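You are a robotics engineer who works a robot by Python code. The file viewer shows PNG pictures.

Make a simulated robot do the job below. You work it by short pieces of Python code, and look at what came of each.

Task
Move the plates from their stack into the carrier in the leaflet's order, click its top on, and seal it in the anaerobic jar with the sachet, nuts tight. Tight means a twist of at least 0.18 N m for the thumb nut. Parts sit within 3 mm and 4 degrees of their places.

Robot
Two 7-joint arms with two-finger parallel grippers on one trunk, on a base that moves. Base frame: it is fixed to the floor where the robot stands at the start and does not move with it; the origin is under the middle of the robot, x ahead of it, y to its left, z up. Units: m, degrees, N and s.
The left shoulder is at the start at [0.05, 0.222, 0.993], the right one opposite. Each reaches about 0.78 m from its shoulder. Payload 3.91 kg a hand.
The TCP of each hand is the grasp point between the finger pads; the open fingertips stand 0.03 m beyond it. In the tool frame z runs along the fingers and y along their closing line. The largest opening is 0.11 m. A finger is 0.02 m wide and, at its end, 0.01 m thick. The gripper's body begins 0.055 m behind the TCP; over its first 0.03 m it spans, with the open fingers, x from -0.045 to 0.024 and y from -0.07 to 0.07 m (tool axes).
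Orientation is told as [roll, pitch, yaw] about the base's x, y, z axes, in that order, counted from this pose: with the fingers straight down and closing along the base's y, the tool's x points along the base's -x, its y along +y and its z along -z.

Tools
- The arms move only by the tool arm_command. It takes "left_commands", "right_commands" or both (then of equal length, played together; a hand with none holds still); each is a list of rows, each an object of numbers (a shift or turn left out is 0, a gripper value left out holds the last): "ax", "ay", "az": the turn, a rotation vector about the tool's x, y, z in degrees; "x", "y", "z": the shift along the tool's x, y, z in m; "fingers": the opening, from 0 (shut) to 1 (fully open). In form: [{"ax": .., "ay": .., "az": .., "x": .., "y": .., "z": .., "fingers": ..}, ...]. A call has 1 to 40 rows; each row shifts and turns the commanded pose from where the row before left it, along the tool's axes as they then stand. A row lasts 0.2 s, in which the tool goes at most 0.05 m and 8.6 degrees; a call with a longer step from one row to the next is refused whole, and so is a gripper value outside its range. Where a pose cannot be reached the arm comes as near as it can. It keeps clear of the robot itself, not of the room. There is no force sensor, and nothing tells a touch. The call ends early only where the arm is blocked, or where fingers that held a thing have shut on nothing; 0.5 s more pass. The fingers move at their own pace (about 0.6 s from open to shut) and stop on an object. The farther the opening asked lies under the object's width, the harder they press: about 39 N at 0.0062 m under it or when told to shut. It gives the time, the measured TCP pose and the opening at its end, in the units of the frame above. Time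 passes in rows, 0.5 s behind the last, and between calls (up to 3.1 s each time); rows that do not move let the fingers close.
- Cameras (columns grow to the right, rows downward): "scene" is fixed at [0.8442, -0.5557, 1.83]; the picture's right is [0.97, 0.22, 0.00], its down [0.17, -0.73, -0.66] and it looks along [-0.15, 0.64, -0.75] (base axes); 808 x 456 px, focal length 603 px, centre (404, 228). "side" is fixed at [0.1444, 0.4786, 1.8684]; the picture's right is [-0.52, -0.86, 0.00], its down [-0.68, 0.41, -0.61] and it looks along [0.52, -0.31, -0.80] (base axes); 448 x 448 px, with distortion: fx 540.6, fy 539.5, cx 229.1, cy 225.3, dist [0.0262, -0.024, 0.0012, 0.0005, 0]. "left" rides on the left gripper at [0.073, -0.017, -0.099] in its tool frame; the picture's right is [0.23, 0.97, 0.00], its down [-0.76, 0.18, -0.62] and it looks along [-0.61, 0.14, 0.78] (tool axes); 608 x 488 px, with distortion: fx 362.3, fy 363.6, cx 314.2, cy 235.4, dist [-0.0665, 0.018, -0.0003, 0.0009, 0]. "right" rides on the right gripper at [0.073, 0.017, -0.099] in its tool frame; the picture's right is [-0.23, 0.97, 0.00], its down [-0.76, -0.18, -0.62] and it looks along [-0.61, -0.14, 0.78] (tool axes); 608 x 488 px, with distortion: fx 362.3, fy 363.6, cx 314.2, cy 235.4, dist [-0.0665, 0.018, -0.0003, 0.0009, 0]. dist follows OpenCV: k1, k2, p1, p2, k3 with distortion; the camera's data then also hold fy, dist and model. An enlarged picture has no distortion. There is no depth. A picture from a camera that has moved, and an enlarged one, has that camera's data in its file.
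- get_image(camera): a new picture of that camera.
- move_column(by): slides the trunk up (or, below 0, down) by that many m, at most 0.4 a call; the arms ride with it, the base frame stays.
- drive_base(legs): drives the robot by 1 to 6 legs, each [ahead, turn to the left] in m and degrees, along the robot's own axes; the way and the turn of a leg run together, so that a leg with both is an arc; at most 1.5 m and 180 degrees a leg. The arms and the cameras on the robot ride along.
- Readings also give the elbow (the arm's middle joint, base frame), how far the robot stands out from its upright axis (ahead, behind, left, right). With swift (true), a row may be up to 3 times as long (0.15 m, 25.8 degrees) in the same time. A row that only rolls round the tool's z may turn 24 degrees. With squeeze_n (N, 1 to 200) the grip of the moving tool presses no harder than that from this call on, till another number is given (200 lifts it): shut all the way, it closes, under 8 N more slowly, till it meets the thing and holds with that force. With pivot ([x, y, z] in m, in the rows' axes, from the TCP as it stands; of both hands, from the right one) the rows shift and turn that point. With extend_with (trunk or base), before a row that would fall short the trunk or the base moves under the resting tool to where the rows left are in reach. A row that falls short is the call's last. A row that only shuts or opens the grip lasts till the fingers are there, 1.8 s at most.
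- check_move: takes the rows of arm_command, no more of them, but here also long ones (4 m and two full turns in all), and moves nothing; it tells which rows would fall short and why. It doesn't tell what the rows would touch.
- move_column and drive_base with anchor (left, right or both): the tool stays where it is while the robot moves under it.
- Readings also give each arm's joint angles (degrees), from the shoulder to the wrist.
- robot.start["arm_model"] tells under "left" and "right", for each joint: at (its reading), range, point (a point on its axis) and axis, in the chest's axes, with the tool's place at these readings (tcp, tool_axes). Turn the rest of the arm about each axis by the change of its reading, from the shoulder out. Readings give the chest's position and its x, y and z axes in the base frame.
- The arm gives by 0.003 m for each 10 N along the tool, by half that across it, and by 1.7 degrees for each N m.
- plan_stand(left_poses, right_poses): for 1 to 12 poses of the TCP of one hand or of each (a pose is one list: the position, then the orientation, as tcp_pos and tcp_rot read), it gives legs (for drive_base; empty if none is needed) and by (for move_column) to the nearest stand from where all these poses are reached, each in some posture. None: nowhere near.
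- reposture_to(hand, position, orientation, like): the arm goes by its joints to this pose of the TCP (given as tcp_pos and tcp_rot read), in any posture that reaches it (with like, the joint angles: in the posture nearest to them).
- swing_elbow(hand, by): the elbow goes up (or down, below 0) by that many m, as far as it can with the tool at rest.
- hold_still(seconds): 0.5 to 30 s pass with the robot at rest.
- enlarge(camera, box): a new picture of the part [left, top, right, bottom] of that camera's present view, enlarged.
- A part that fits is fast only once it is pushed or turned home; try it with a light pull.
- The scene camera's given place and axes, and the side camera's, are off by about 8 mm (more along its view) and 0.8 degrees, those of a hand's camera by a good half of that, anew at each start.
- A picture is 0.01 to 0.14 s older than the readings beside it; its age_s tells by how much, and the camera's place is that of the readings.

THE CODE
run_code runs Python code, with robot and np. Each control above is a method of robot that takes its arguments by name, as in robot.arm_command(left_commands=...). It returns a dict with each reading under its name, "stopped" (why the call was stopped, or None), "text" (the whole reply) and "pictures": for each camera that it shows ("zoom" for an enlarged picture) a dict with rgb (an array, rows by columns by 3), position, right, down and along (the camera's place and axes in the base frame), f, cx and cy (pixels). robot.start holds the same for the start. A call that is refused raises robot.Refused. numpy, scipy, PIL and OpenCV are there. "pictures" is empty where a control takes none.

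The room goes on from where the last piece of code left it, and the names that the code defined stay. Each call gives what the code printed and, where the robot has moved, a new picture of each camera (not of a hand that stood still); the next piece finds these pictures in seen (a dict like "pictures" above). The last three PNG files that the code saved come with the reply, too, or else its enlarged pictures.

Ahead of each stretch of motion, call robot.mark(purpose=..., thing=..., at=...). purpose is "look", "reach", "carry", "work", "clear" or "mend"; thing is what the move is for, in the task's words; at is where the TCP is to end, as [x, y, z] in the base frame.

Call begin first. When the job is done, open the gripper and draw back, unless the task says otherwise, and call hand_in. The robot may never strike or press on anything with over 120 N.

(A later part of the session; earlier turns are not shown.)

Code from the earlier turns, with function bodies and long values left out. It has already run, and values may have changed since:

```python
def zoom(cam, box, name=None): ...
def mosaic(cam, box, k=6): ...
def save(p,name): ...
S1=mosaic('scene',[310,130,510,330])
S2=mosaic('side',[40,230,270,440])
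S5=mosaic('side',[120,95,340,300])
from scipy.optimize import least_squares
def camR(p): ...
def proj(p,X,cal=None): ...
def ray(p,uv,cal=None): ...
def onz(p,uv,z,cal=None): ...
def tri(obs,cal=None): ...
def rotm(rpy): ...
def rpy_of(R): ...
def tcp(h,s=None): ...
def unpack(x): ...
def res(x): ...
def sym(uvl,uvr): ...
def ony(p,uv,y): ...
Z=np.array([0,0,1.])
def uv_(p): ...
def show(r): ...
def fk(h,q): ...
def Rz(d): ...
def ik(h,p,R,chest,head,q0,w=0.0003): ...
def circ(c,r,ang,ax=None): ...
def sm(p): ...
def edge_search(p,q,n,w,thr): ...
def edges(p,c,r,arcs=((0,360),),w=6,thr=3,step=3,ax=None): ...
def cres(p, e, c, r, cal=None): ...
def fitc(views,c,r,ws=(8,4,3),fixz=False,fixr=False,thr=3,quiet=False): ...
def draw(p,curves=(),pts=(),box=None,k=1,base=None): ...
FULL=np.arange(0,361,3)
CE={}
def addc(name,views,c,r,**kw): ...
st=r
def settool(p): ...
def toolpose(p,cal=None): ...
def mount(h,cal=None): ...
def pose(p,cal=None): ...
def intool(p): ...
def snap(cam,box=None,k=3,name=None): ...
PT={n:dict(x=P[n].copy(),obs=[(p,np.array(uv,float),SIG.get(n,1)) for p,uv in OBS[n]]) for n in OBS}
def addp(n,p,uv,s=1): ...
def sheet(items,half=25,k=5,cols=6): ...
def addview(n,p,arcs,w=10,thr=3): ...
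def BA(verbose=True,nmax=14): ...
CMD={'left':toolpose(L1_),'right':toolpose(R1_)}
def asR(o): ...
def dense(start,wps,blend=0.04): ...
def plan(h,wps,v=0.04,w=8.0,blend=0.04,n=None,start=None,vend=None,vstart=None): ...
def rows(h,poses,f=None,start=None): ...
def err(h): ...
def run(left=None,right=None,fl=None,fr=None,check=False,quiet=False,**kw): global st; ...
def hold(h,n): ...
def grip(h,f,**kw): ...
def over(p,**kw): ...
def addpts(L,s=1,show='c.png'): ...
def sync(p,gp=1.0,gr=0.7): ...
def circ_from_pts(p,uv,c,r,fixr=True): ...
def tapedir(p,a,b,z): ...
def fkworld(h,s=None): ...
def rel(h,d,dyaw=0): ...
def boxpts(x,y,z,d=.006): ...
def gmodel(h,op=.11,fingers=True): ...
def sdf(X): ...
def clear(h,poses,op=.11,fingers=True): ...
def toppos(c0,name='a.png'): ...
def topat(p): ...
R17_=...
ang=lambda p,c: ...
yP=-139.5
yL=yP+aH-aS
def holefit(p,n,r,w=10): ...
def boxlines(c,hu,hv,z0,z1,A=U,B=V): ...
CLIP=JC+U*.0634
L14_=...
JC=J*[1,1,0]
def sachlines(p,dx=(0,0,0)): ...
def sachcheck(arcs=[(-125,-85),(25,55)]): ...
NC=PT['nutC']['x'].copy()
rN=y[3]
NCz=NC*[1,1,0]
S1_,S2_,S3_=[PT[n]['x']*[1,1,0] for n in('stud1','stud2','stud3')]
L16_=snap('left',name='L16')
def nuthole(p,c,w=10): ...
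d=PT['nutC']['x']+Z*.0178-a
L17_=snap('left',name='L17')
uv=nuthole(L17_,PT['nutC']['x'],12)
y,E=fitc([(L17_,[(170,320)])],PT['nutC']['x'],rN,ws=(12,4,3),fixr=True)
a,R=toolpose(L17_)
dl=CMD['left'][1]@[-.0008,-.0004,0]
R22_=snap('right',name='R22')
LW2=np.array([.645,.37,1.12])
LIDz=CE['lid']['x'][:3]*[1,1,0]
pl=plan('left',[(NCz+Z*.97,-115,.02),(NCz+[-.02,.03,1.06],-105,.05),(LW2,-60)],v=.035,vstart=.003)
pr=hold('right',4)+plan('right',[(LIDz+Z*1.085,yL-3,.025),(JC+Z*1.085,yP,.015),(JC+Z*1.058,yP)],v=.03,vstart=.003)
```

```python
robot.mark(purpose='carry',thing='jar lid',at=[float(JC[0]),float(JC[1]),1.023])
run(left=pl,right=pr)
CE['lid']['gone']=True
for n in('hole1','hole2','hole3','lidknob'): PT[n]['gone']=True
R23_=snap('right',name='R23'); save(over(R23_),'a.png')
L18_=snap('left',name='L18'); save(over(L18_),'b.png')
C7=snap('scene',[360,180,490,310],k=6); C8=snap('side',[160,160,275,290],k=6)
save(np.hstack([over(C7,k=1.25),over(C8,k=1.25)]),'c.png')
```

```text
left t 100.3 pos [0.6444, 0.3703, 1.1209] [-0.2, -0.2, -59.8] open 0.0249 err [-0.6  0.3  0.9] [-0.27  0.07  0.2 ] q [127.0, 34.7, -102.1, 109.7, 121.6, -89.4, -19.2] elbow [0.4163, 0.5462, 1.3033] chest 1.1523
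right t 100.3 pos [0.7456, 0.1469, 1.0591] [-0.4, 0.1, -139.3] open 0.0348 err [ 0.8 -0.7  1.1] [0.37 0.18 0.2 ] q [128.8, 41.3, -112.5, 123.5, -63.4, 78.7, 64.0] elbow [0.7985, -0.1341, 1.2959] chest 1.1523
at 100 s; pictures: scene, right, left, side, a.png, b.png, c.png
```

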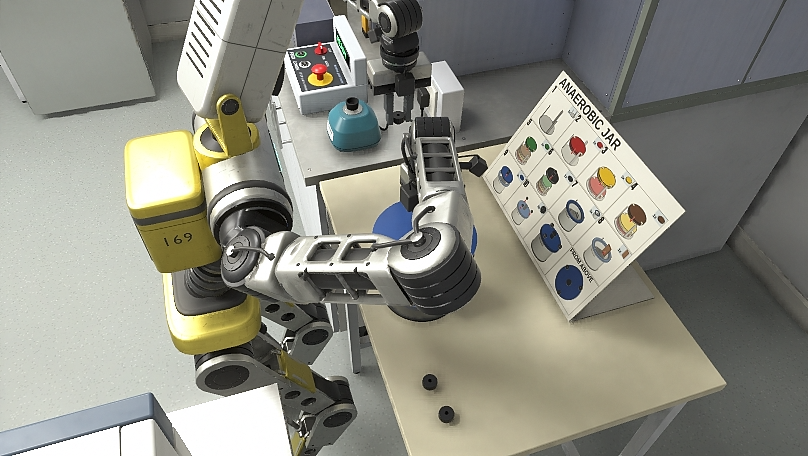

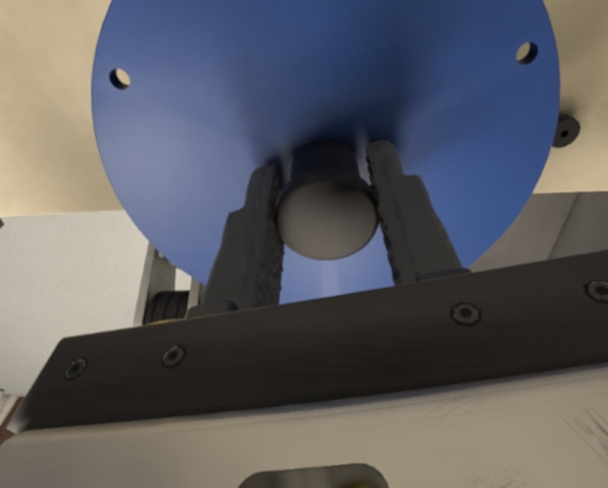

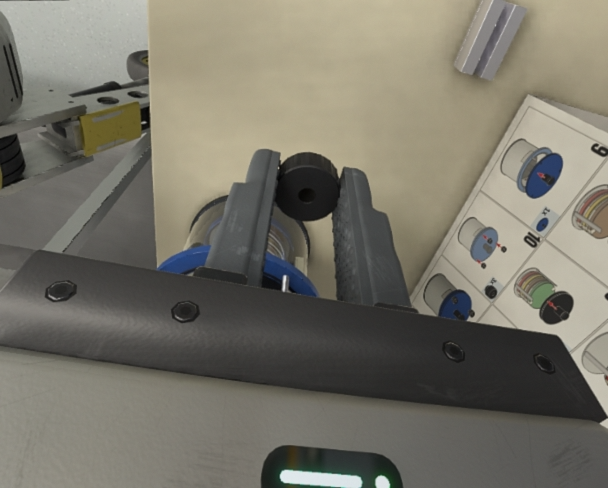

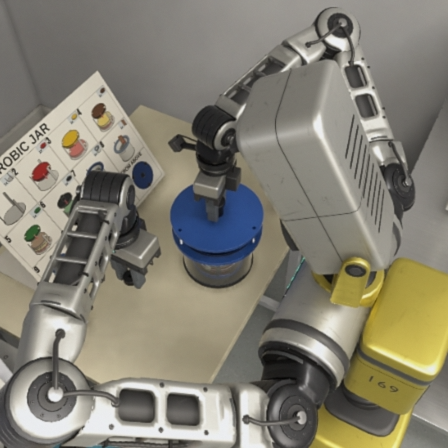

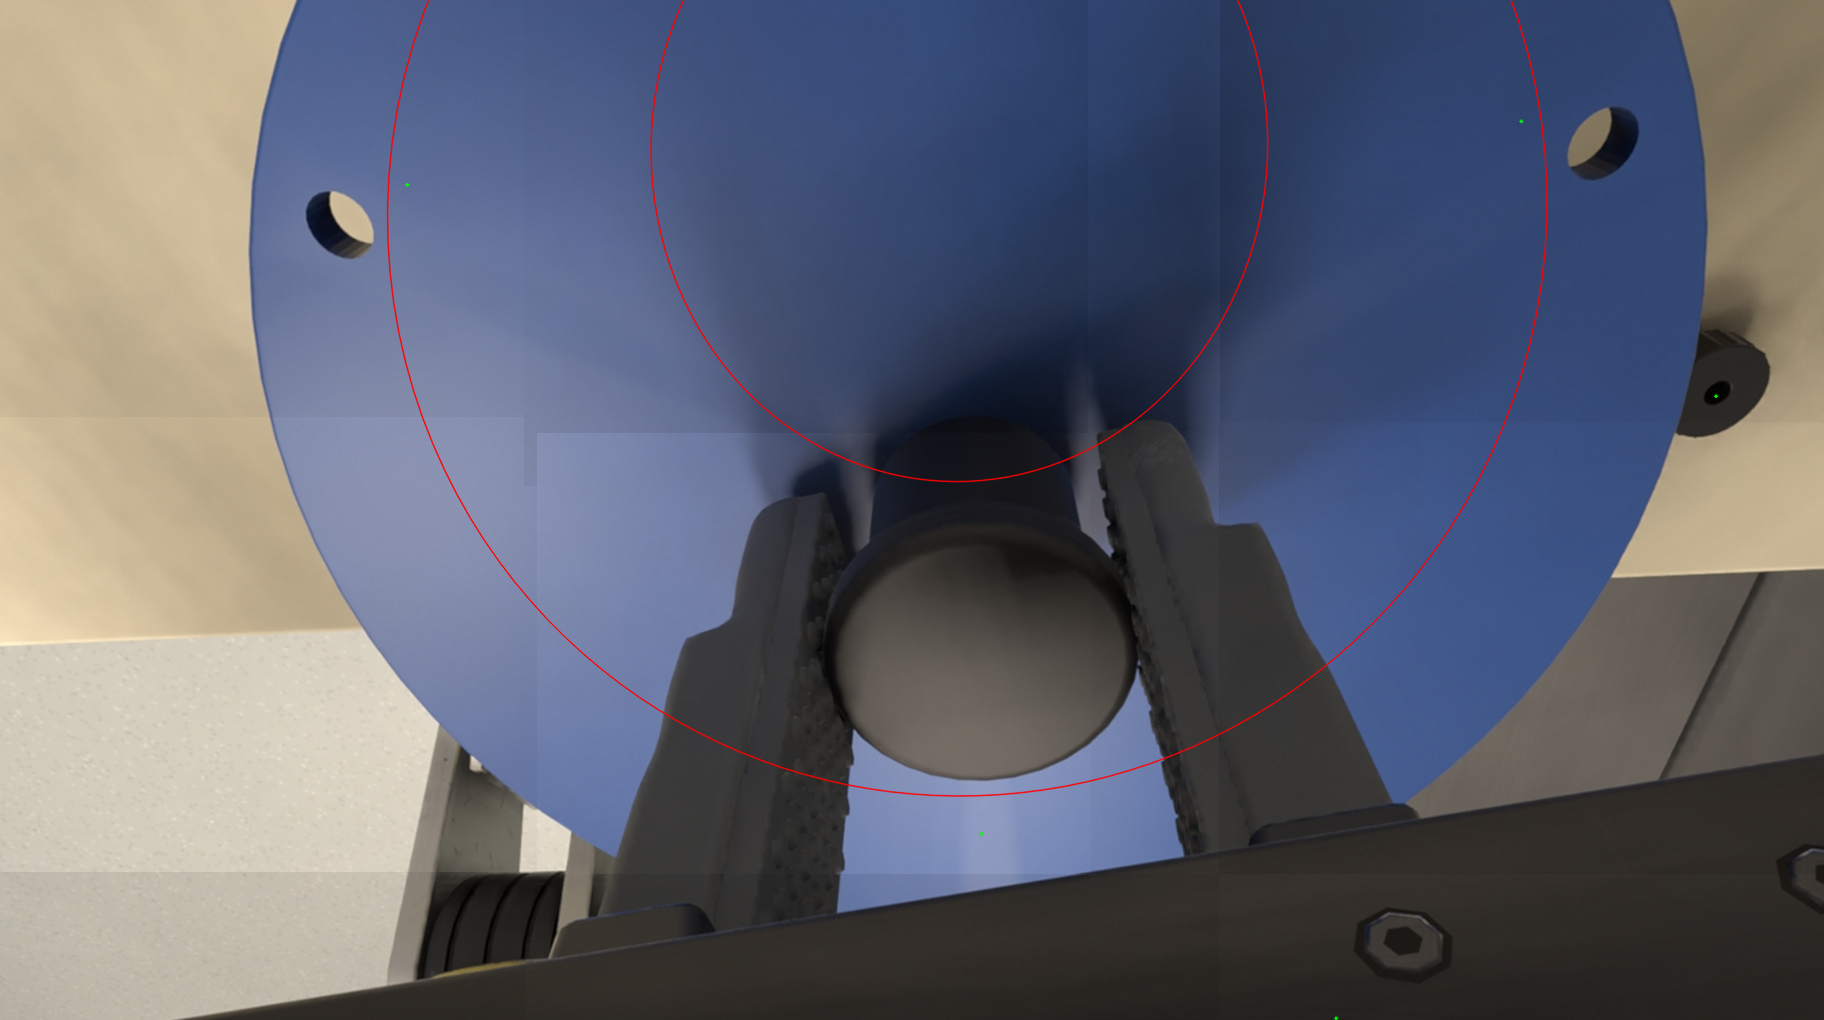

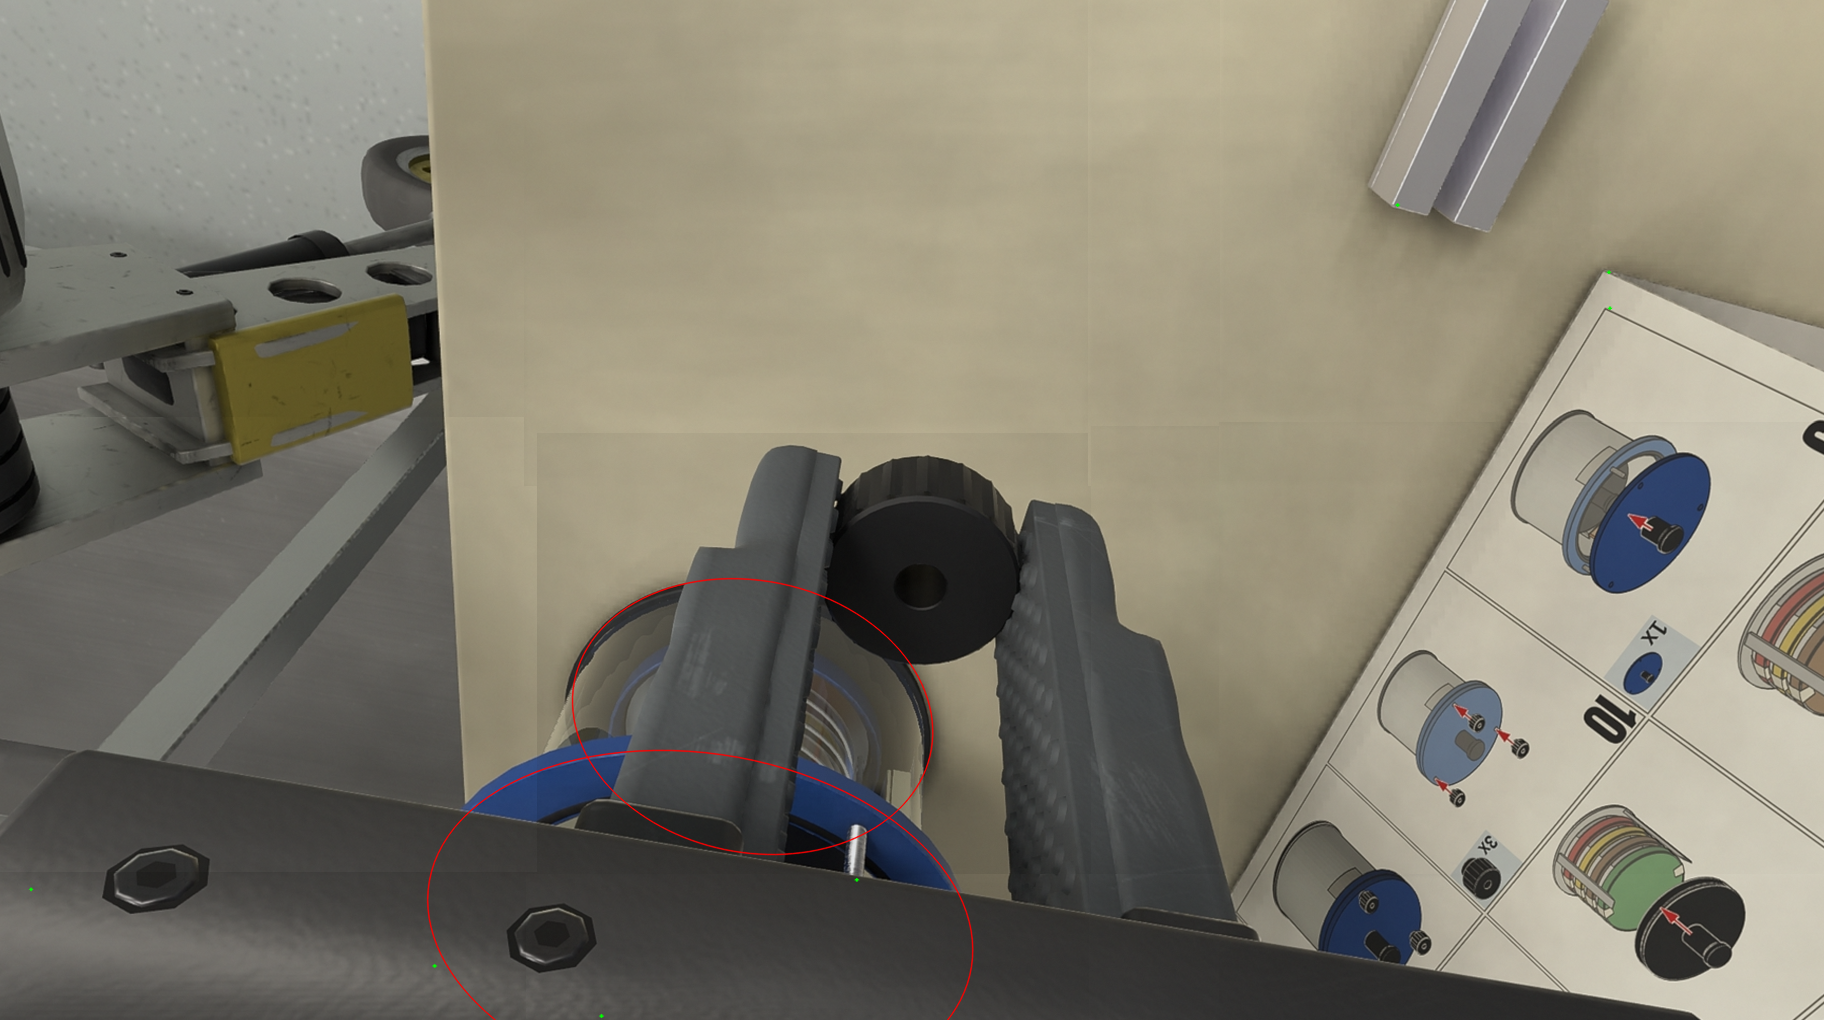

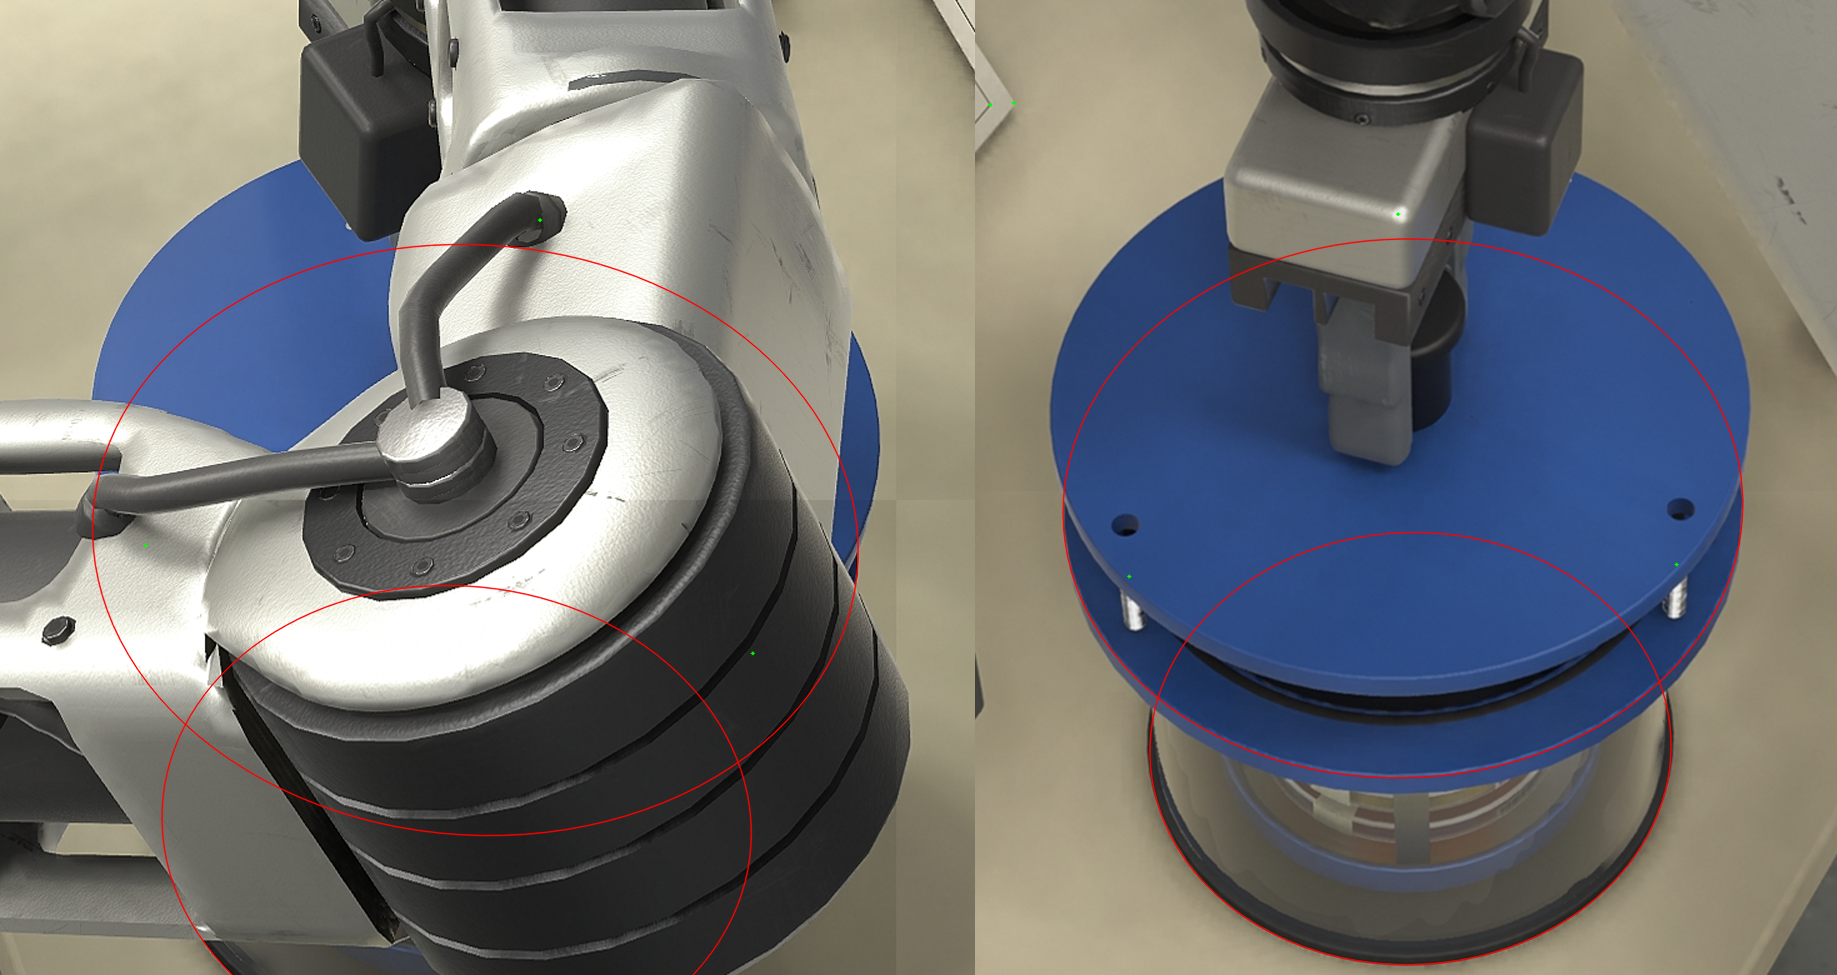

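```python
rL=CE['lid']['x'][3]; J=CE['flange']['x'][:3].copy(); JC=J*[1,1,0]
aS=np.mean([(ang(PT[n]['x'],J)+60)%120-60 for n in('stud1','stud2','stud3')]); print(aS,(sum(PT[n]['x'] for n in('stud1','stud2','stud3'))/3-J)*1000)
def lidpose(c0,a0,pics=None):
    A,B=pics or (snap('scene',[360,180,490,310],k=6),snap('side',[160,160,275,290],k=6))
    vs=[(A,[(135,185),(5,25)]),(B,[(5,60),(-120,-65)])]
    E=[fitc([v],c0,rL,ws=(10,5,3),fixr=True,fixz=True,quiet=True)[1][0] for v in vs]
    H=[proj(B,fitc([(B,[(0,360)])],circ(c0,.084,a0+k),.0037,ws=(7,4,3),fixz=True,quiet=True)[0][:3]) for k in(120,240)]
    f=lambda y:np.concatenate([cres(v[0],e,y[:3],rL) for v,e in zip(vs,E)]+[3*(proj(B,circ(y[:3],.084,np.degrees(y[3])+k))-h) for k,h in zip((120,240),H)])
    s=least_squares(f,[*c0,np.radians(a0)],loss='cauchy',x_scale=.001); c,a=s.x[:3],np.degrees(s.x[3])
    print('lid off',np.round((c-J)*1000,2),'dang',round(a-aS,2),[len(e) for e in E],np.round(np.median(abs(s.fun)),2),np.round(s.fun[-4:]/3,2))
    save(draw(B,[circ(c,rL,FULL)]+[circ(circ(c,.084,a+k),.0037,FULL) for k in(0,120,240)],k=2),'a.png')
    return c,a
a,R=toolpose(R23_); cL,aL=lidpose(a-Z*.0345,aS,(C7,C8)); print('tool',a)
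for uv0 in((1602,143),(340,225)):
    y,E=fitc([(R23_,[(0,360)])],onz(R23_,uv0,a[2]-.0345),.0037,ws=(5,3),fixz=True,quiet=True); print(y,ang(y,cL))
print('flange by fixed cams',fitc([(S1,[(10,190)]),(S5,[(-130,60)])],J,.094,ws=(3,),quiet=True)[0][:3]-J)
```

```text
-29.61770370454199 [ 0.0278  0.0365 21.5961]
lid off [ 0.59 -0.43 42.95] dang 0.43 [24, 38] 0.15 [ 0.02  1.34 -0.06  1.95]
tool [0.7464 0.1476 1.058 ]
[0.8192 0.1069 1.0235 0.0037] -28.51371675771485
[0.7446 0.2316 1.0235 0.0037] 90.36563851535217
flange by fixed cams [ 0.0001 -0.0001  0.0001]
at 100 s; pictures: a.png
```

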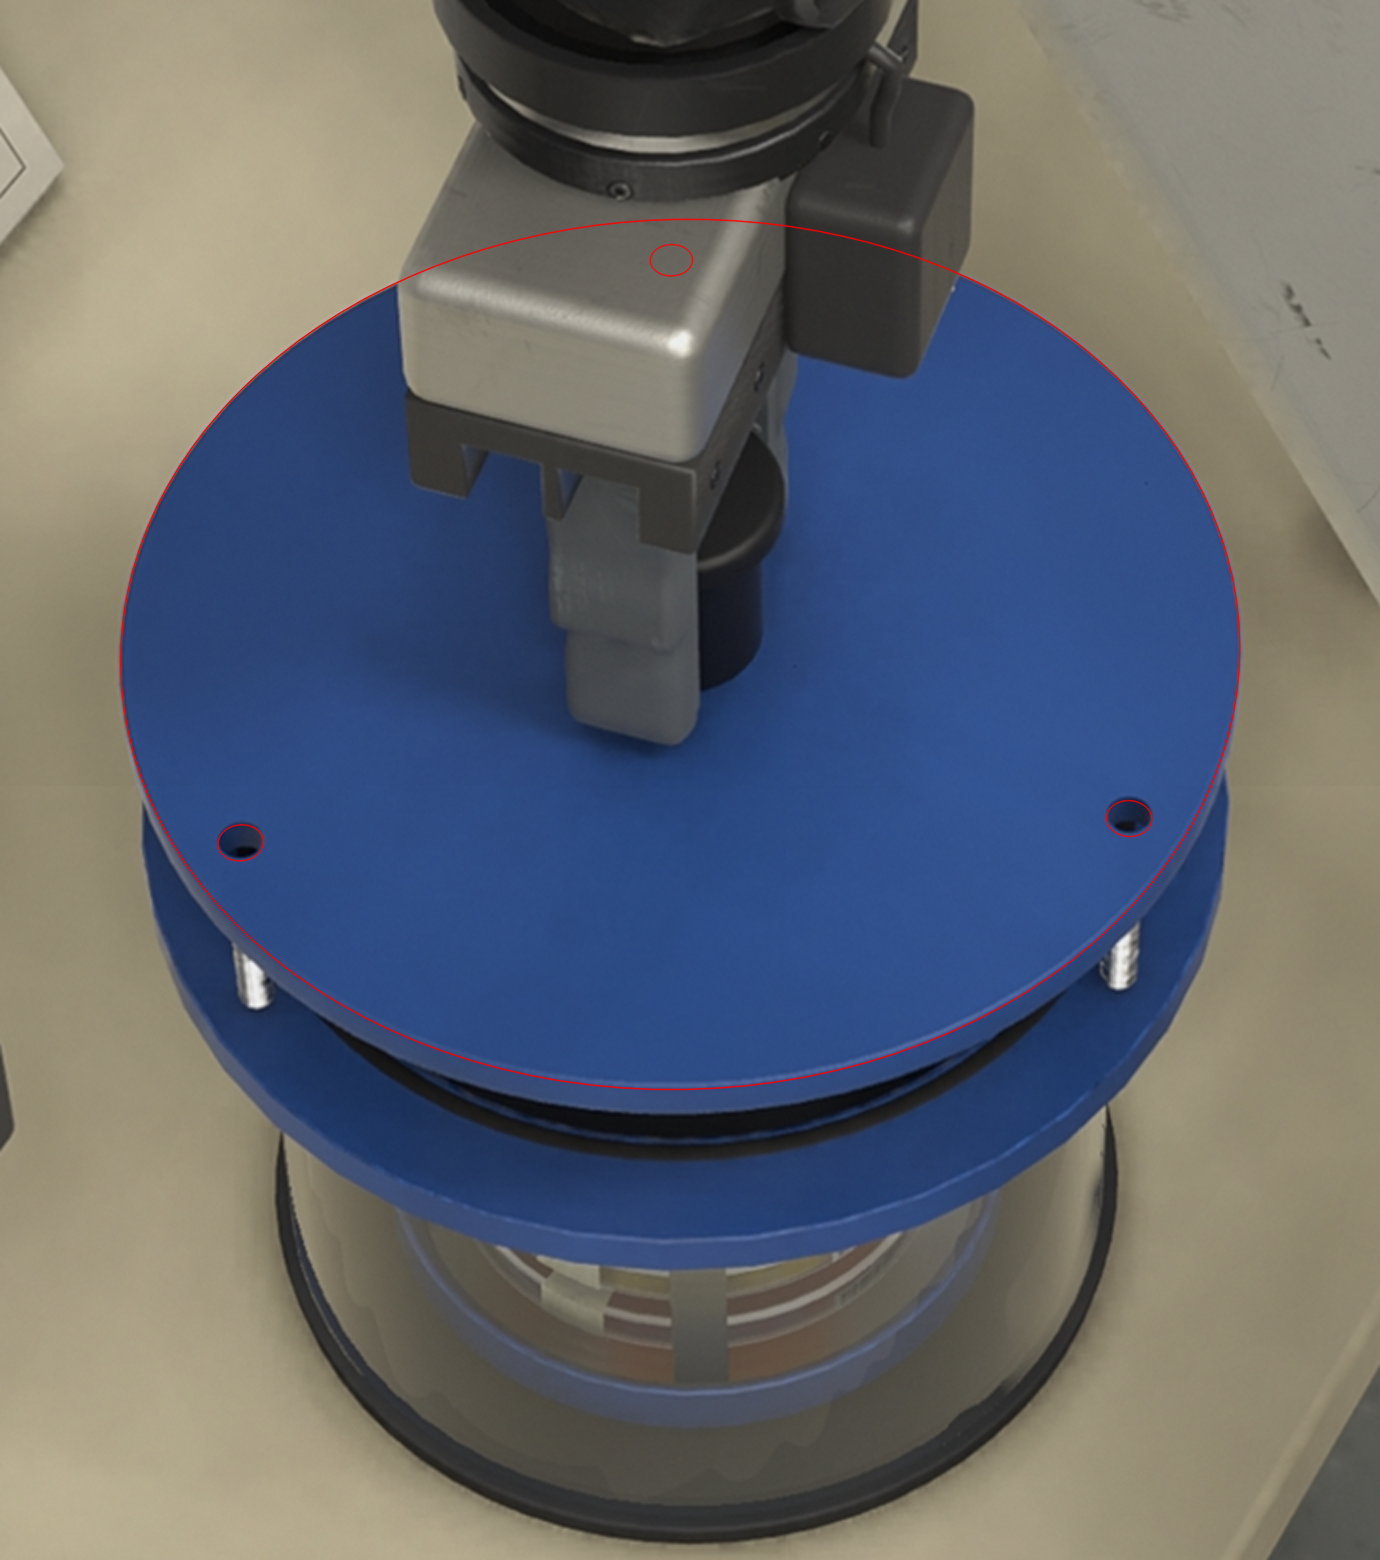

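```python
run(right=plan('right',[rel('right',[-.0006,.0003,-.0105],-.4)],v=.004,vend=.002))
cL,aL=lidpose(cL+[-.0006,.0003,-.0105],aS)
```

```text
right t 101.3 pos [0.7439, 0.147, 1.0482] [-0.3, 0.2, -139.9] open 0.0348 err [-0.3 -0.9  0.7] [0.36 0.04 0.  ] q [127.8, 41.1, -113.2, 124.2, -64.9, 77.4, 65.2] elbow [0.8043, -0.1317, 1.2893] chest 1.1523
lid off [ 0.    0.44 32.88] dang -0.07 [24, 38] 0.14 [-0.01  1.45 -0.01  1.73]
at 101 s; pictures: scene, right, side, a.png
```

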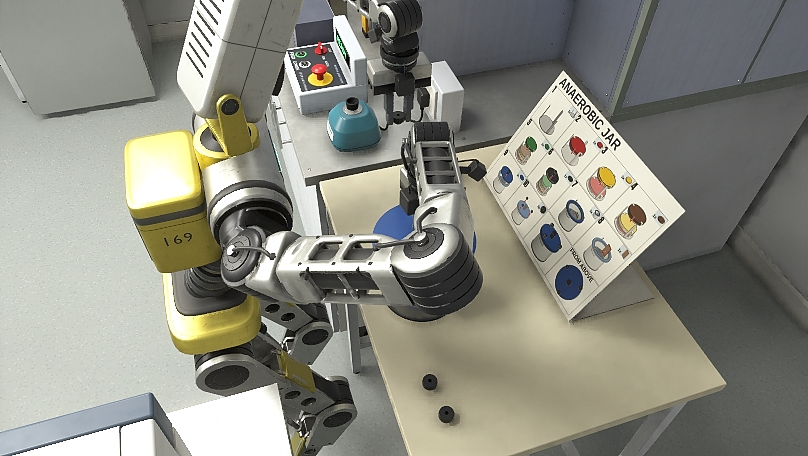

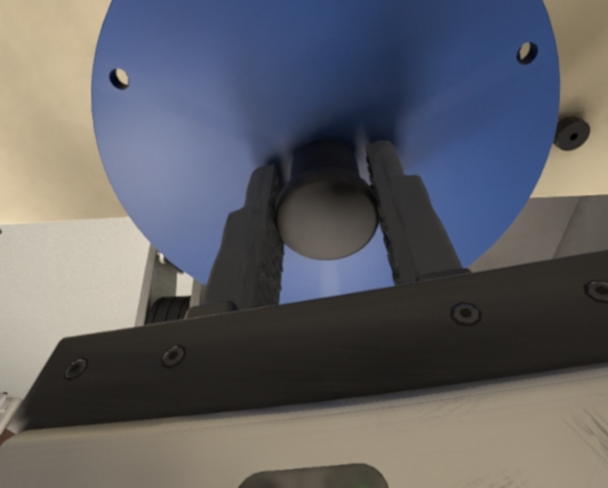

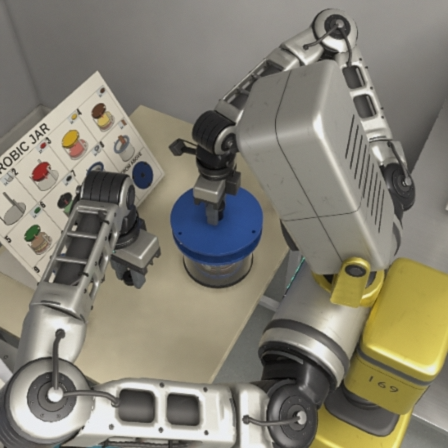

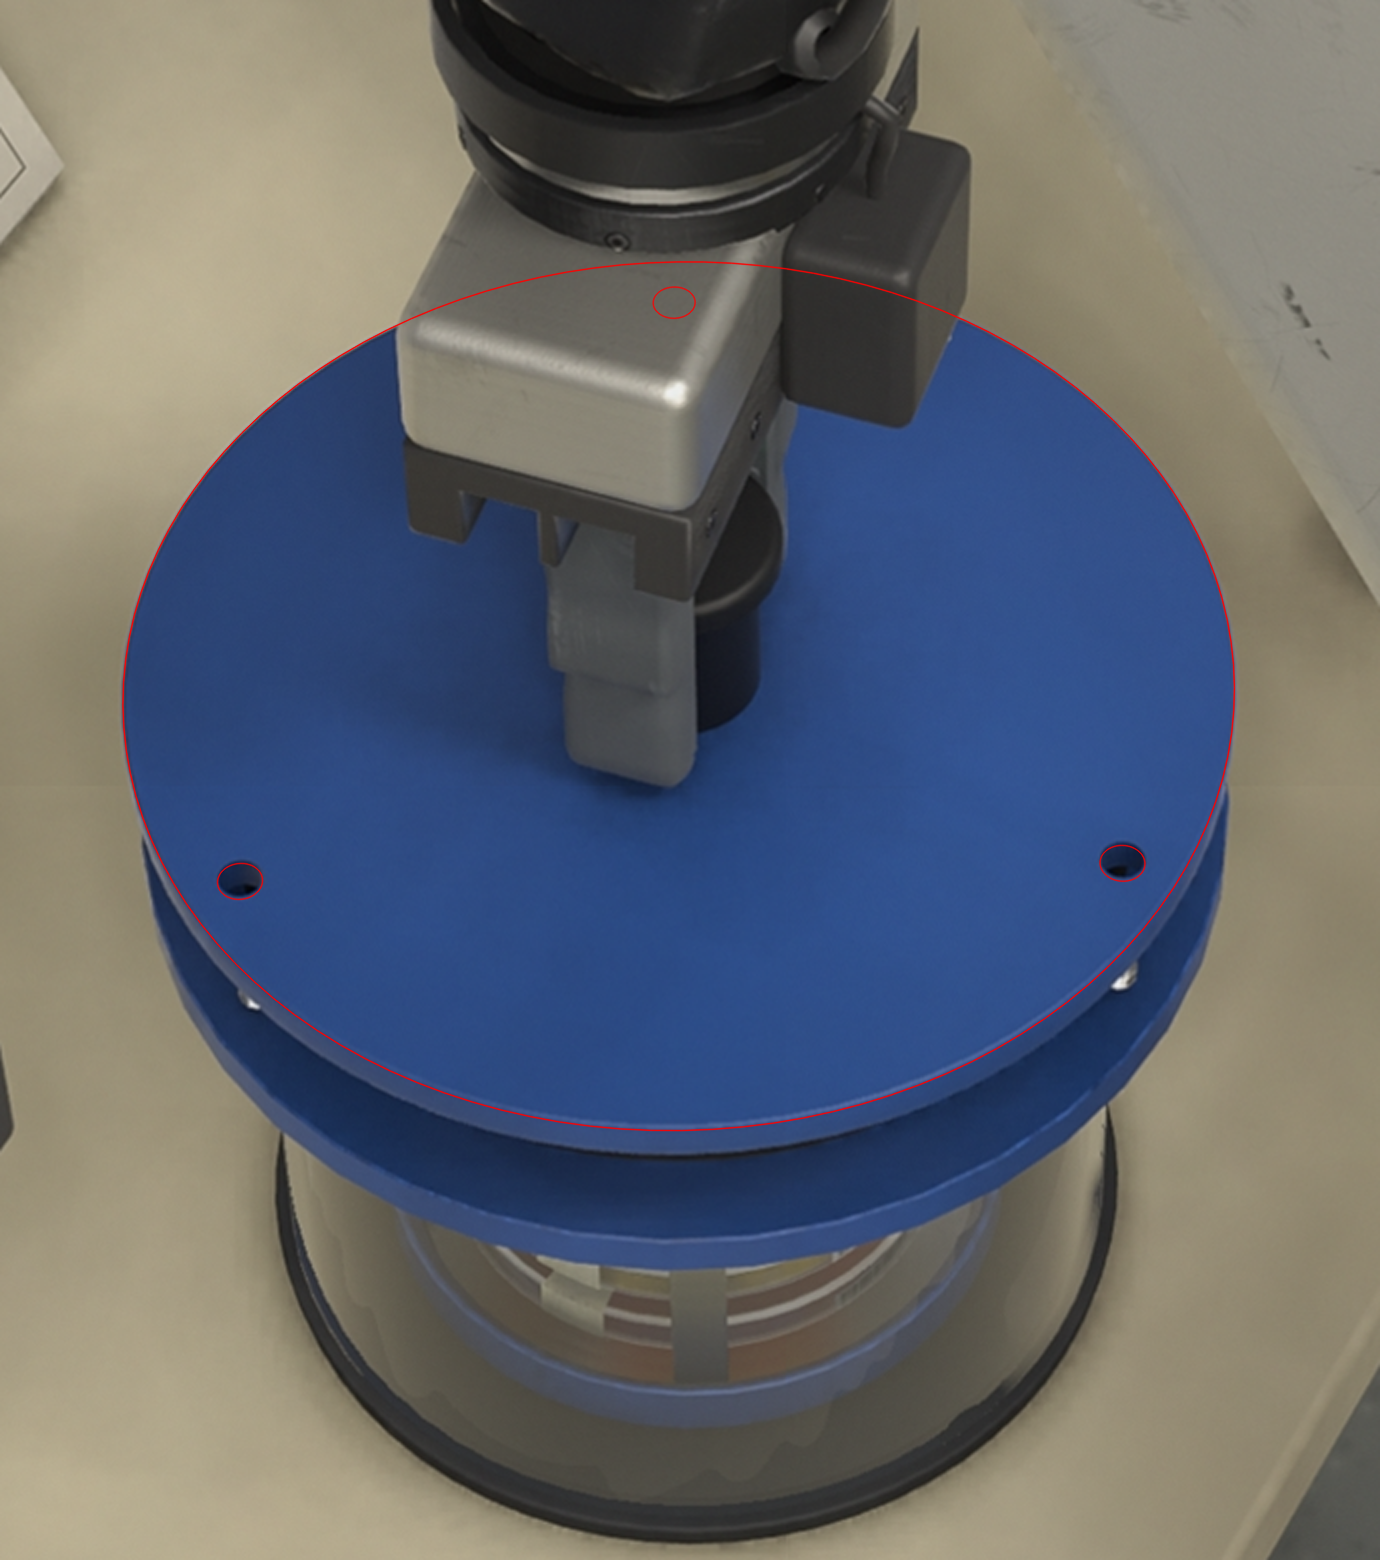

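```python
run(right=plan('right',[rel('right',[0,-.0003,-.008])],v=.003,vend=.002))
R24_=snap('right',name='R24'); C8=snap('side',[160,160,275,290],k=6)
save(np.hstack([draw(R24_,box=[260,150,420,310],k=4),draw(R24_,box=[1520,60,1680,220],k=4)]),'b.png'); save(draw(C8,k=2,box=[40,300,660,640]),'a.png')
```

```text
right t 102.2 pos [0.7432, 0.1463, 1.0407] [-0.3, 0.3, -139.8] open 0.0348 err [-1.  -1.3  1.2] [ 0.42 -0.04  0.1 ] q [126.9, 41.3, -113.9, 125.1, -66.4, 76.4, 65.8] elbow [0.8061, -0.1313, 1.2893] chest 1.1523
at 102 s; pictures: scene, right, side, b.png, a.png
```

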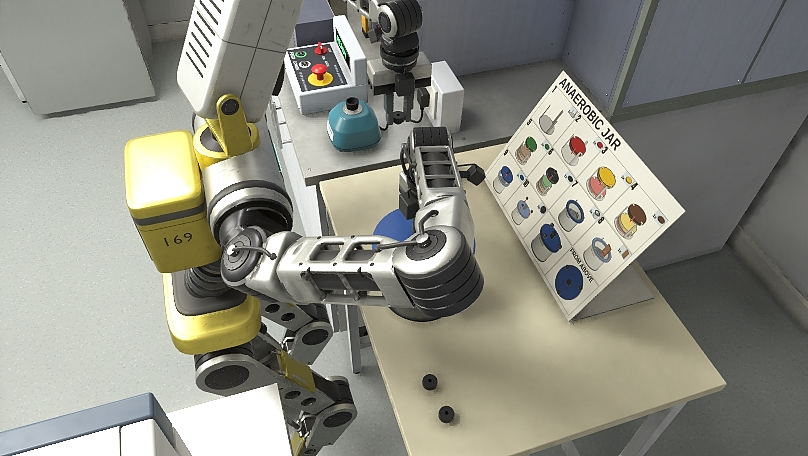

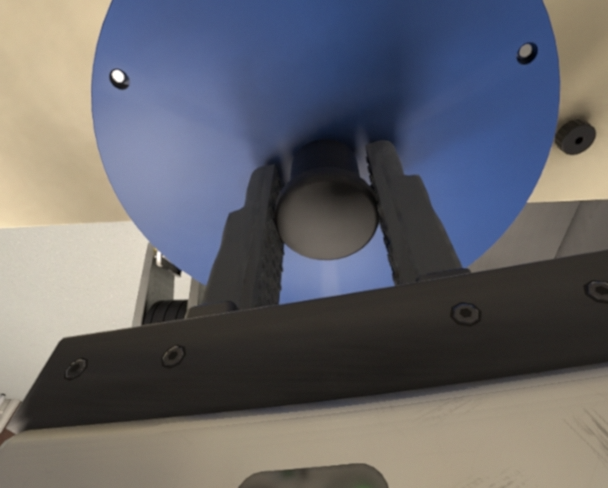

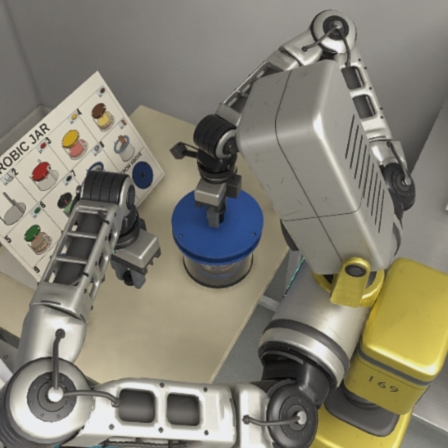

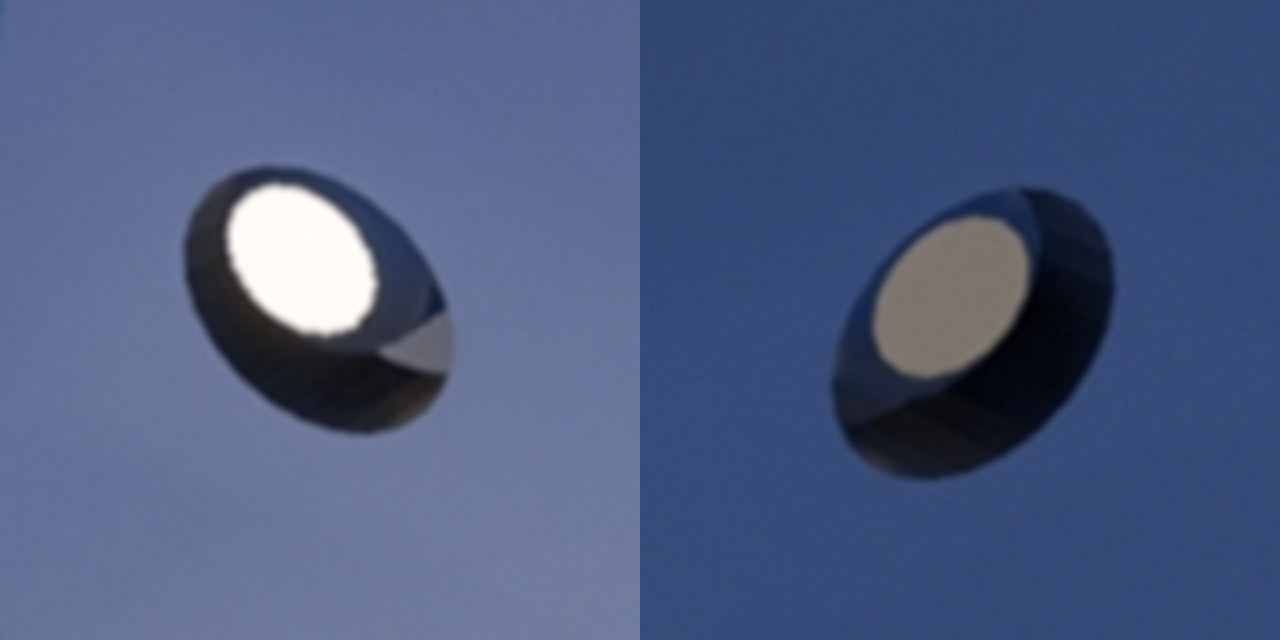

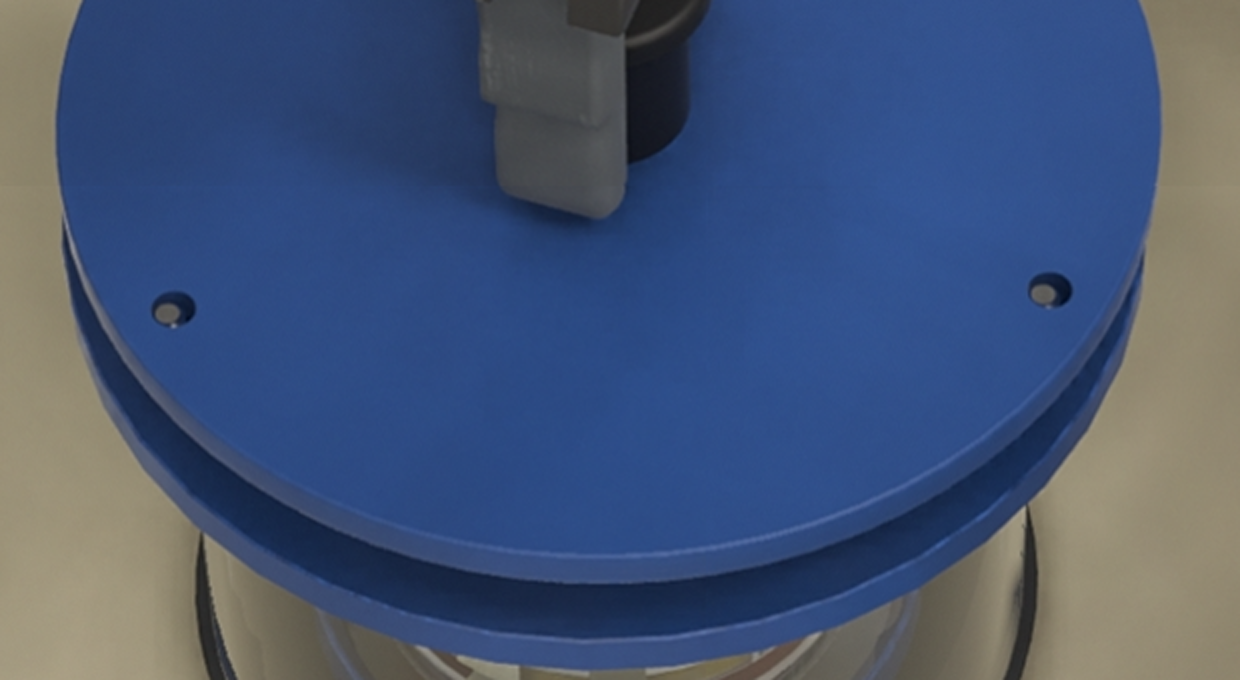

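```python
run(right=plan('right',[rel('right',[.0002,.0004,-.004]),rel('right',[.0002,.0004,-.019])],v=.005,vend=.002))
C7=snap('scene',[360,180,490,310],k=6); C8=snap('side',[160,160,275,290],k=6)
y,E=fitc([(C7,[(140,185)]),(C8,[(5,60),(-120,-65)])],JC+Z*.988,rL,fixr=True); print((y[:3]-J)*1000)
zL=y[2]
save(draw(C8,[circ(y[:3],rL,FULL),circ(CE['jarbase']['x'][:3],CE['jarbase']['x'][3],FULL)],k=2),'a.png')
R25_=snap('right',name='R25'); save(over(R25_),'b.png')
```

```text
right t 103.4 pos [0.744, 0.1483, 1.0244] [-0.2, 0.3, -140.0] open 0.0348 err [-0.4  0.3  3.9] [ 0.35 -0.1  -0.1 ] q [125.0, 40.6, -115.1, 125.5, -69.0, 74.7, 66.9] elbow [0.8088, -0.126, 1.2831] chest 1.1525
c [0.7451 0.1481 0.9888] r 0.09369 n [12, 38] med 0.02
[0.5381 0.4537 8.2602]
at 103 s; pictures: scene, right, side, a.png, b.png
```

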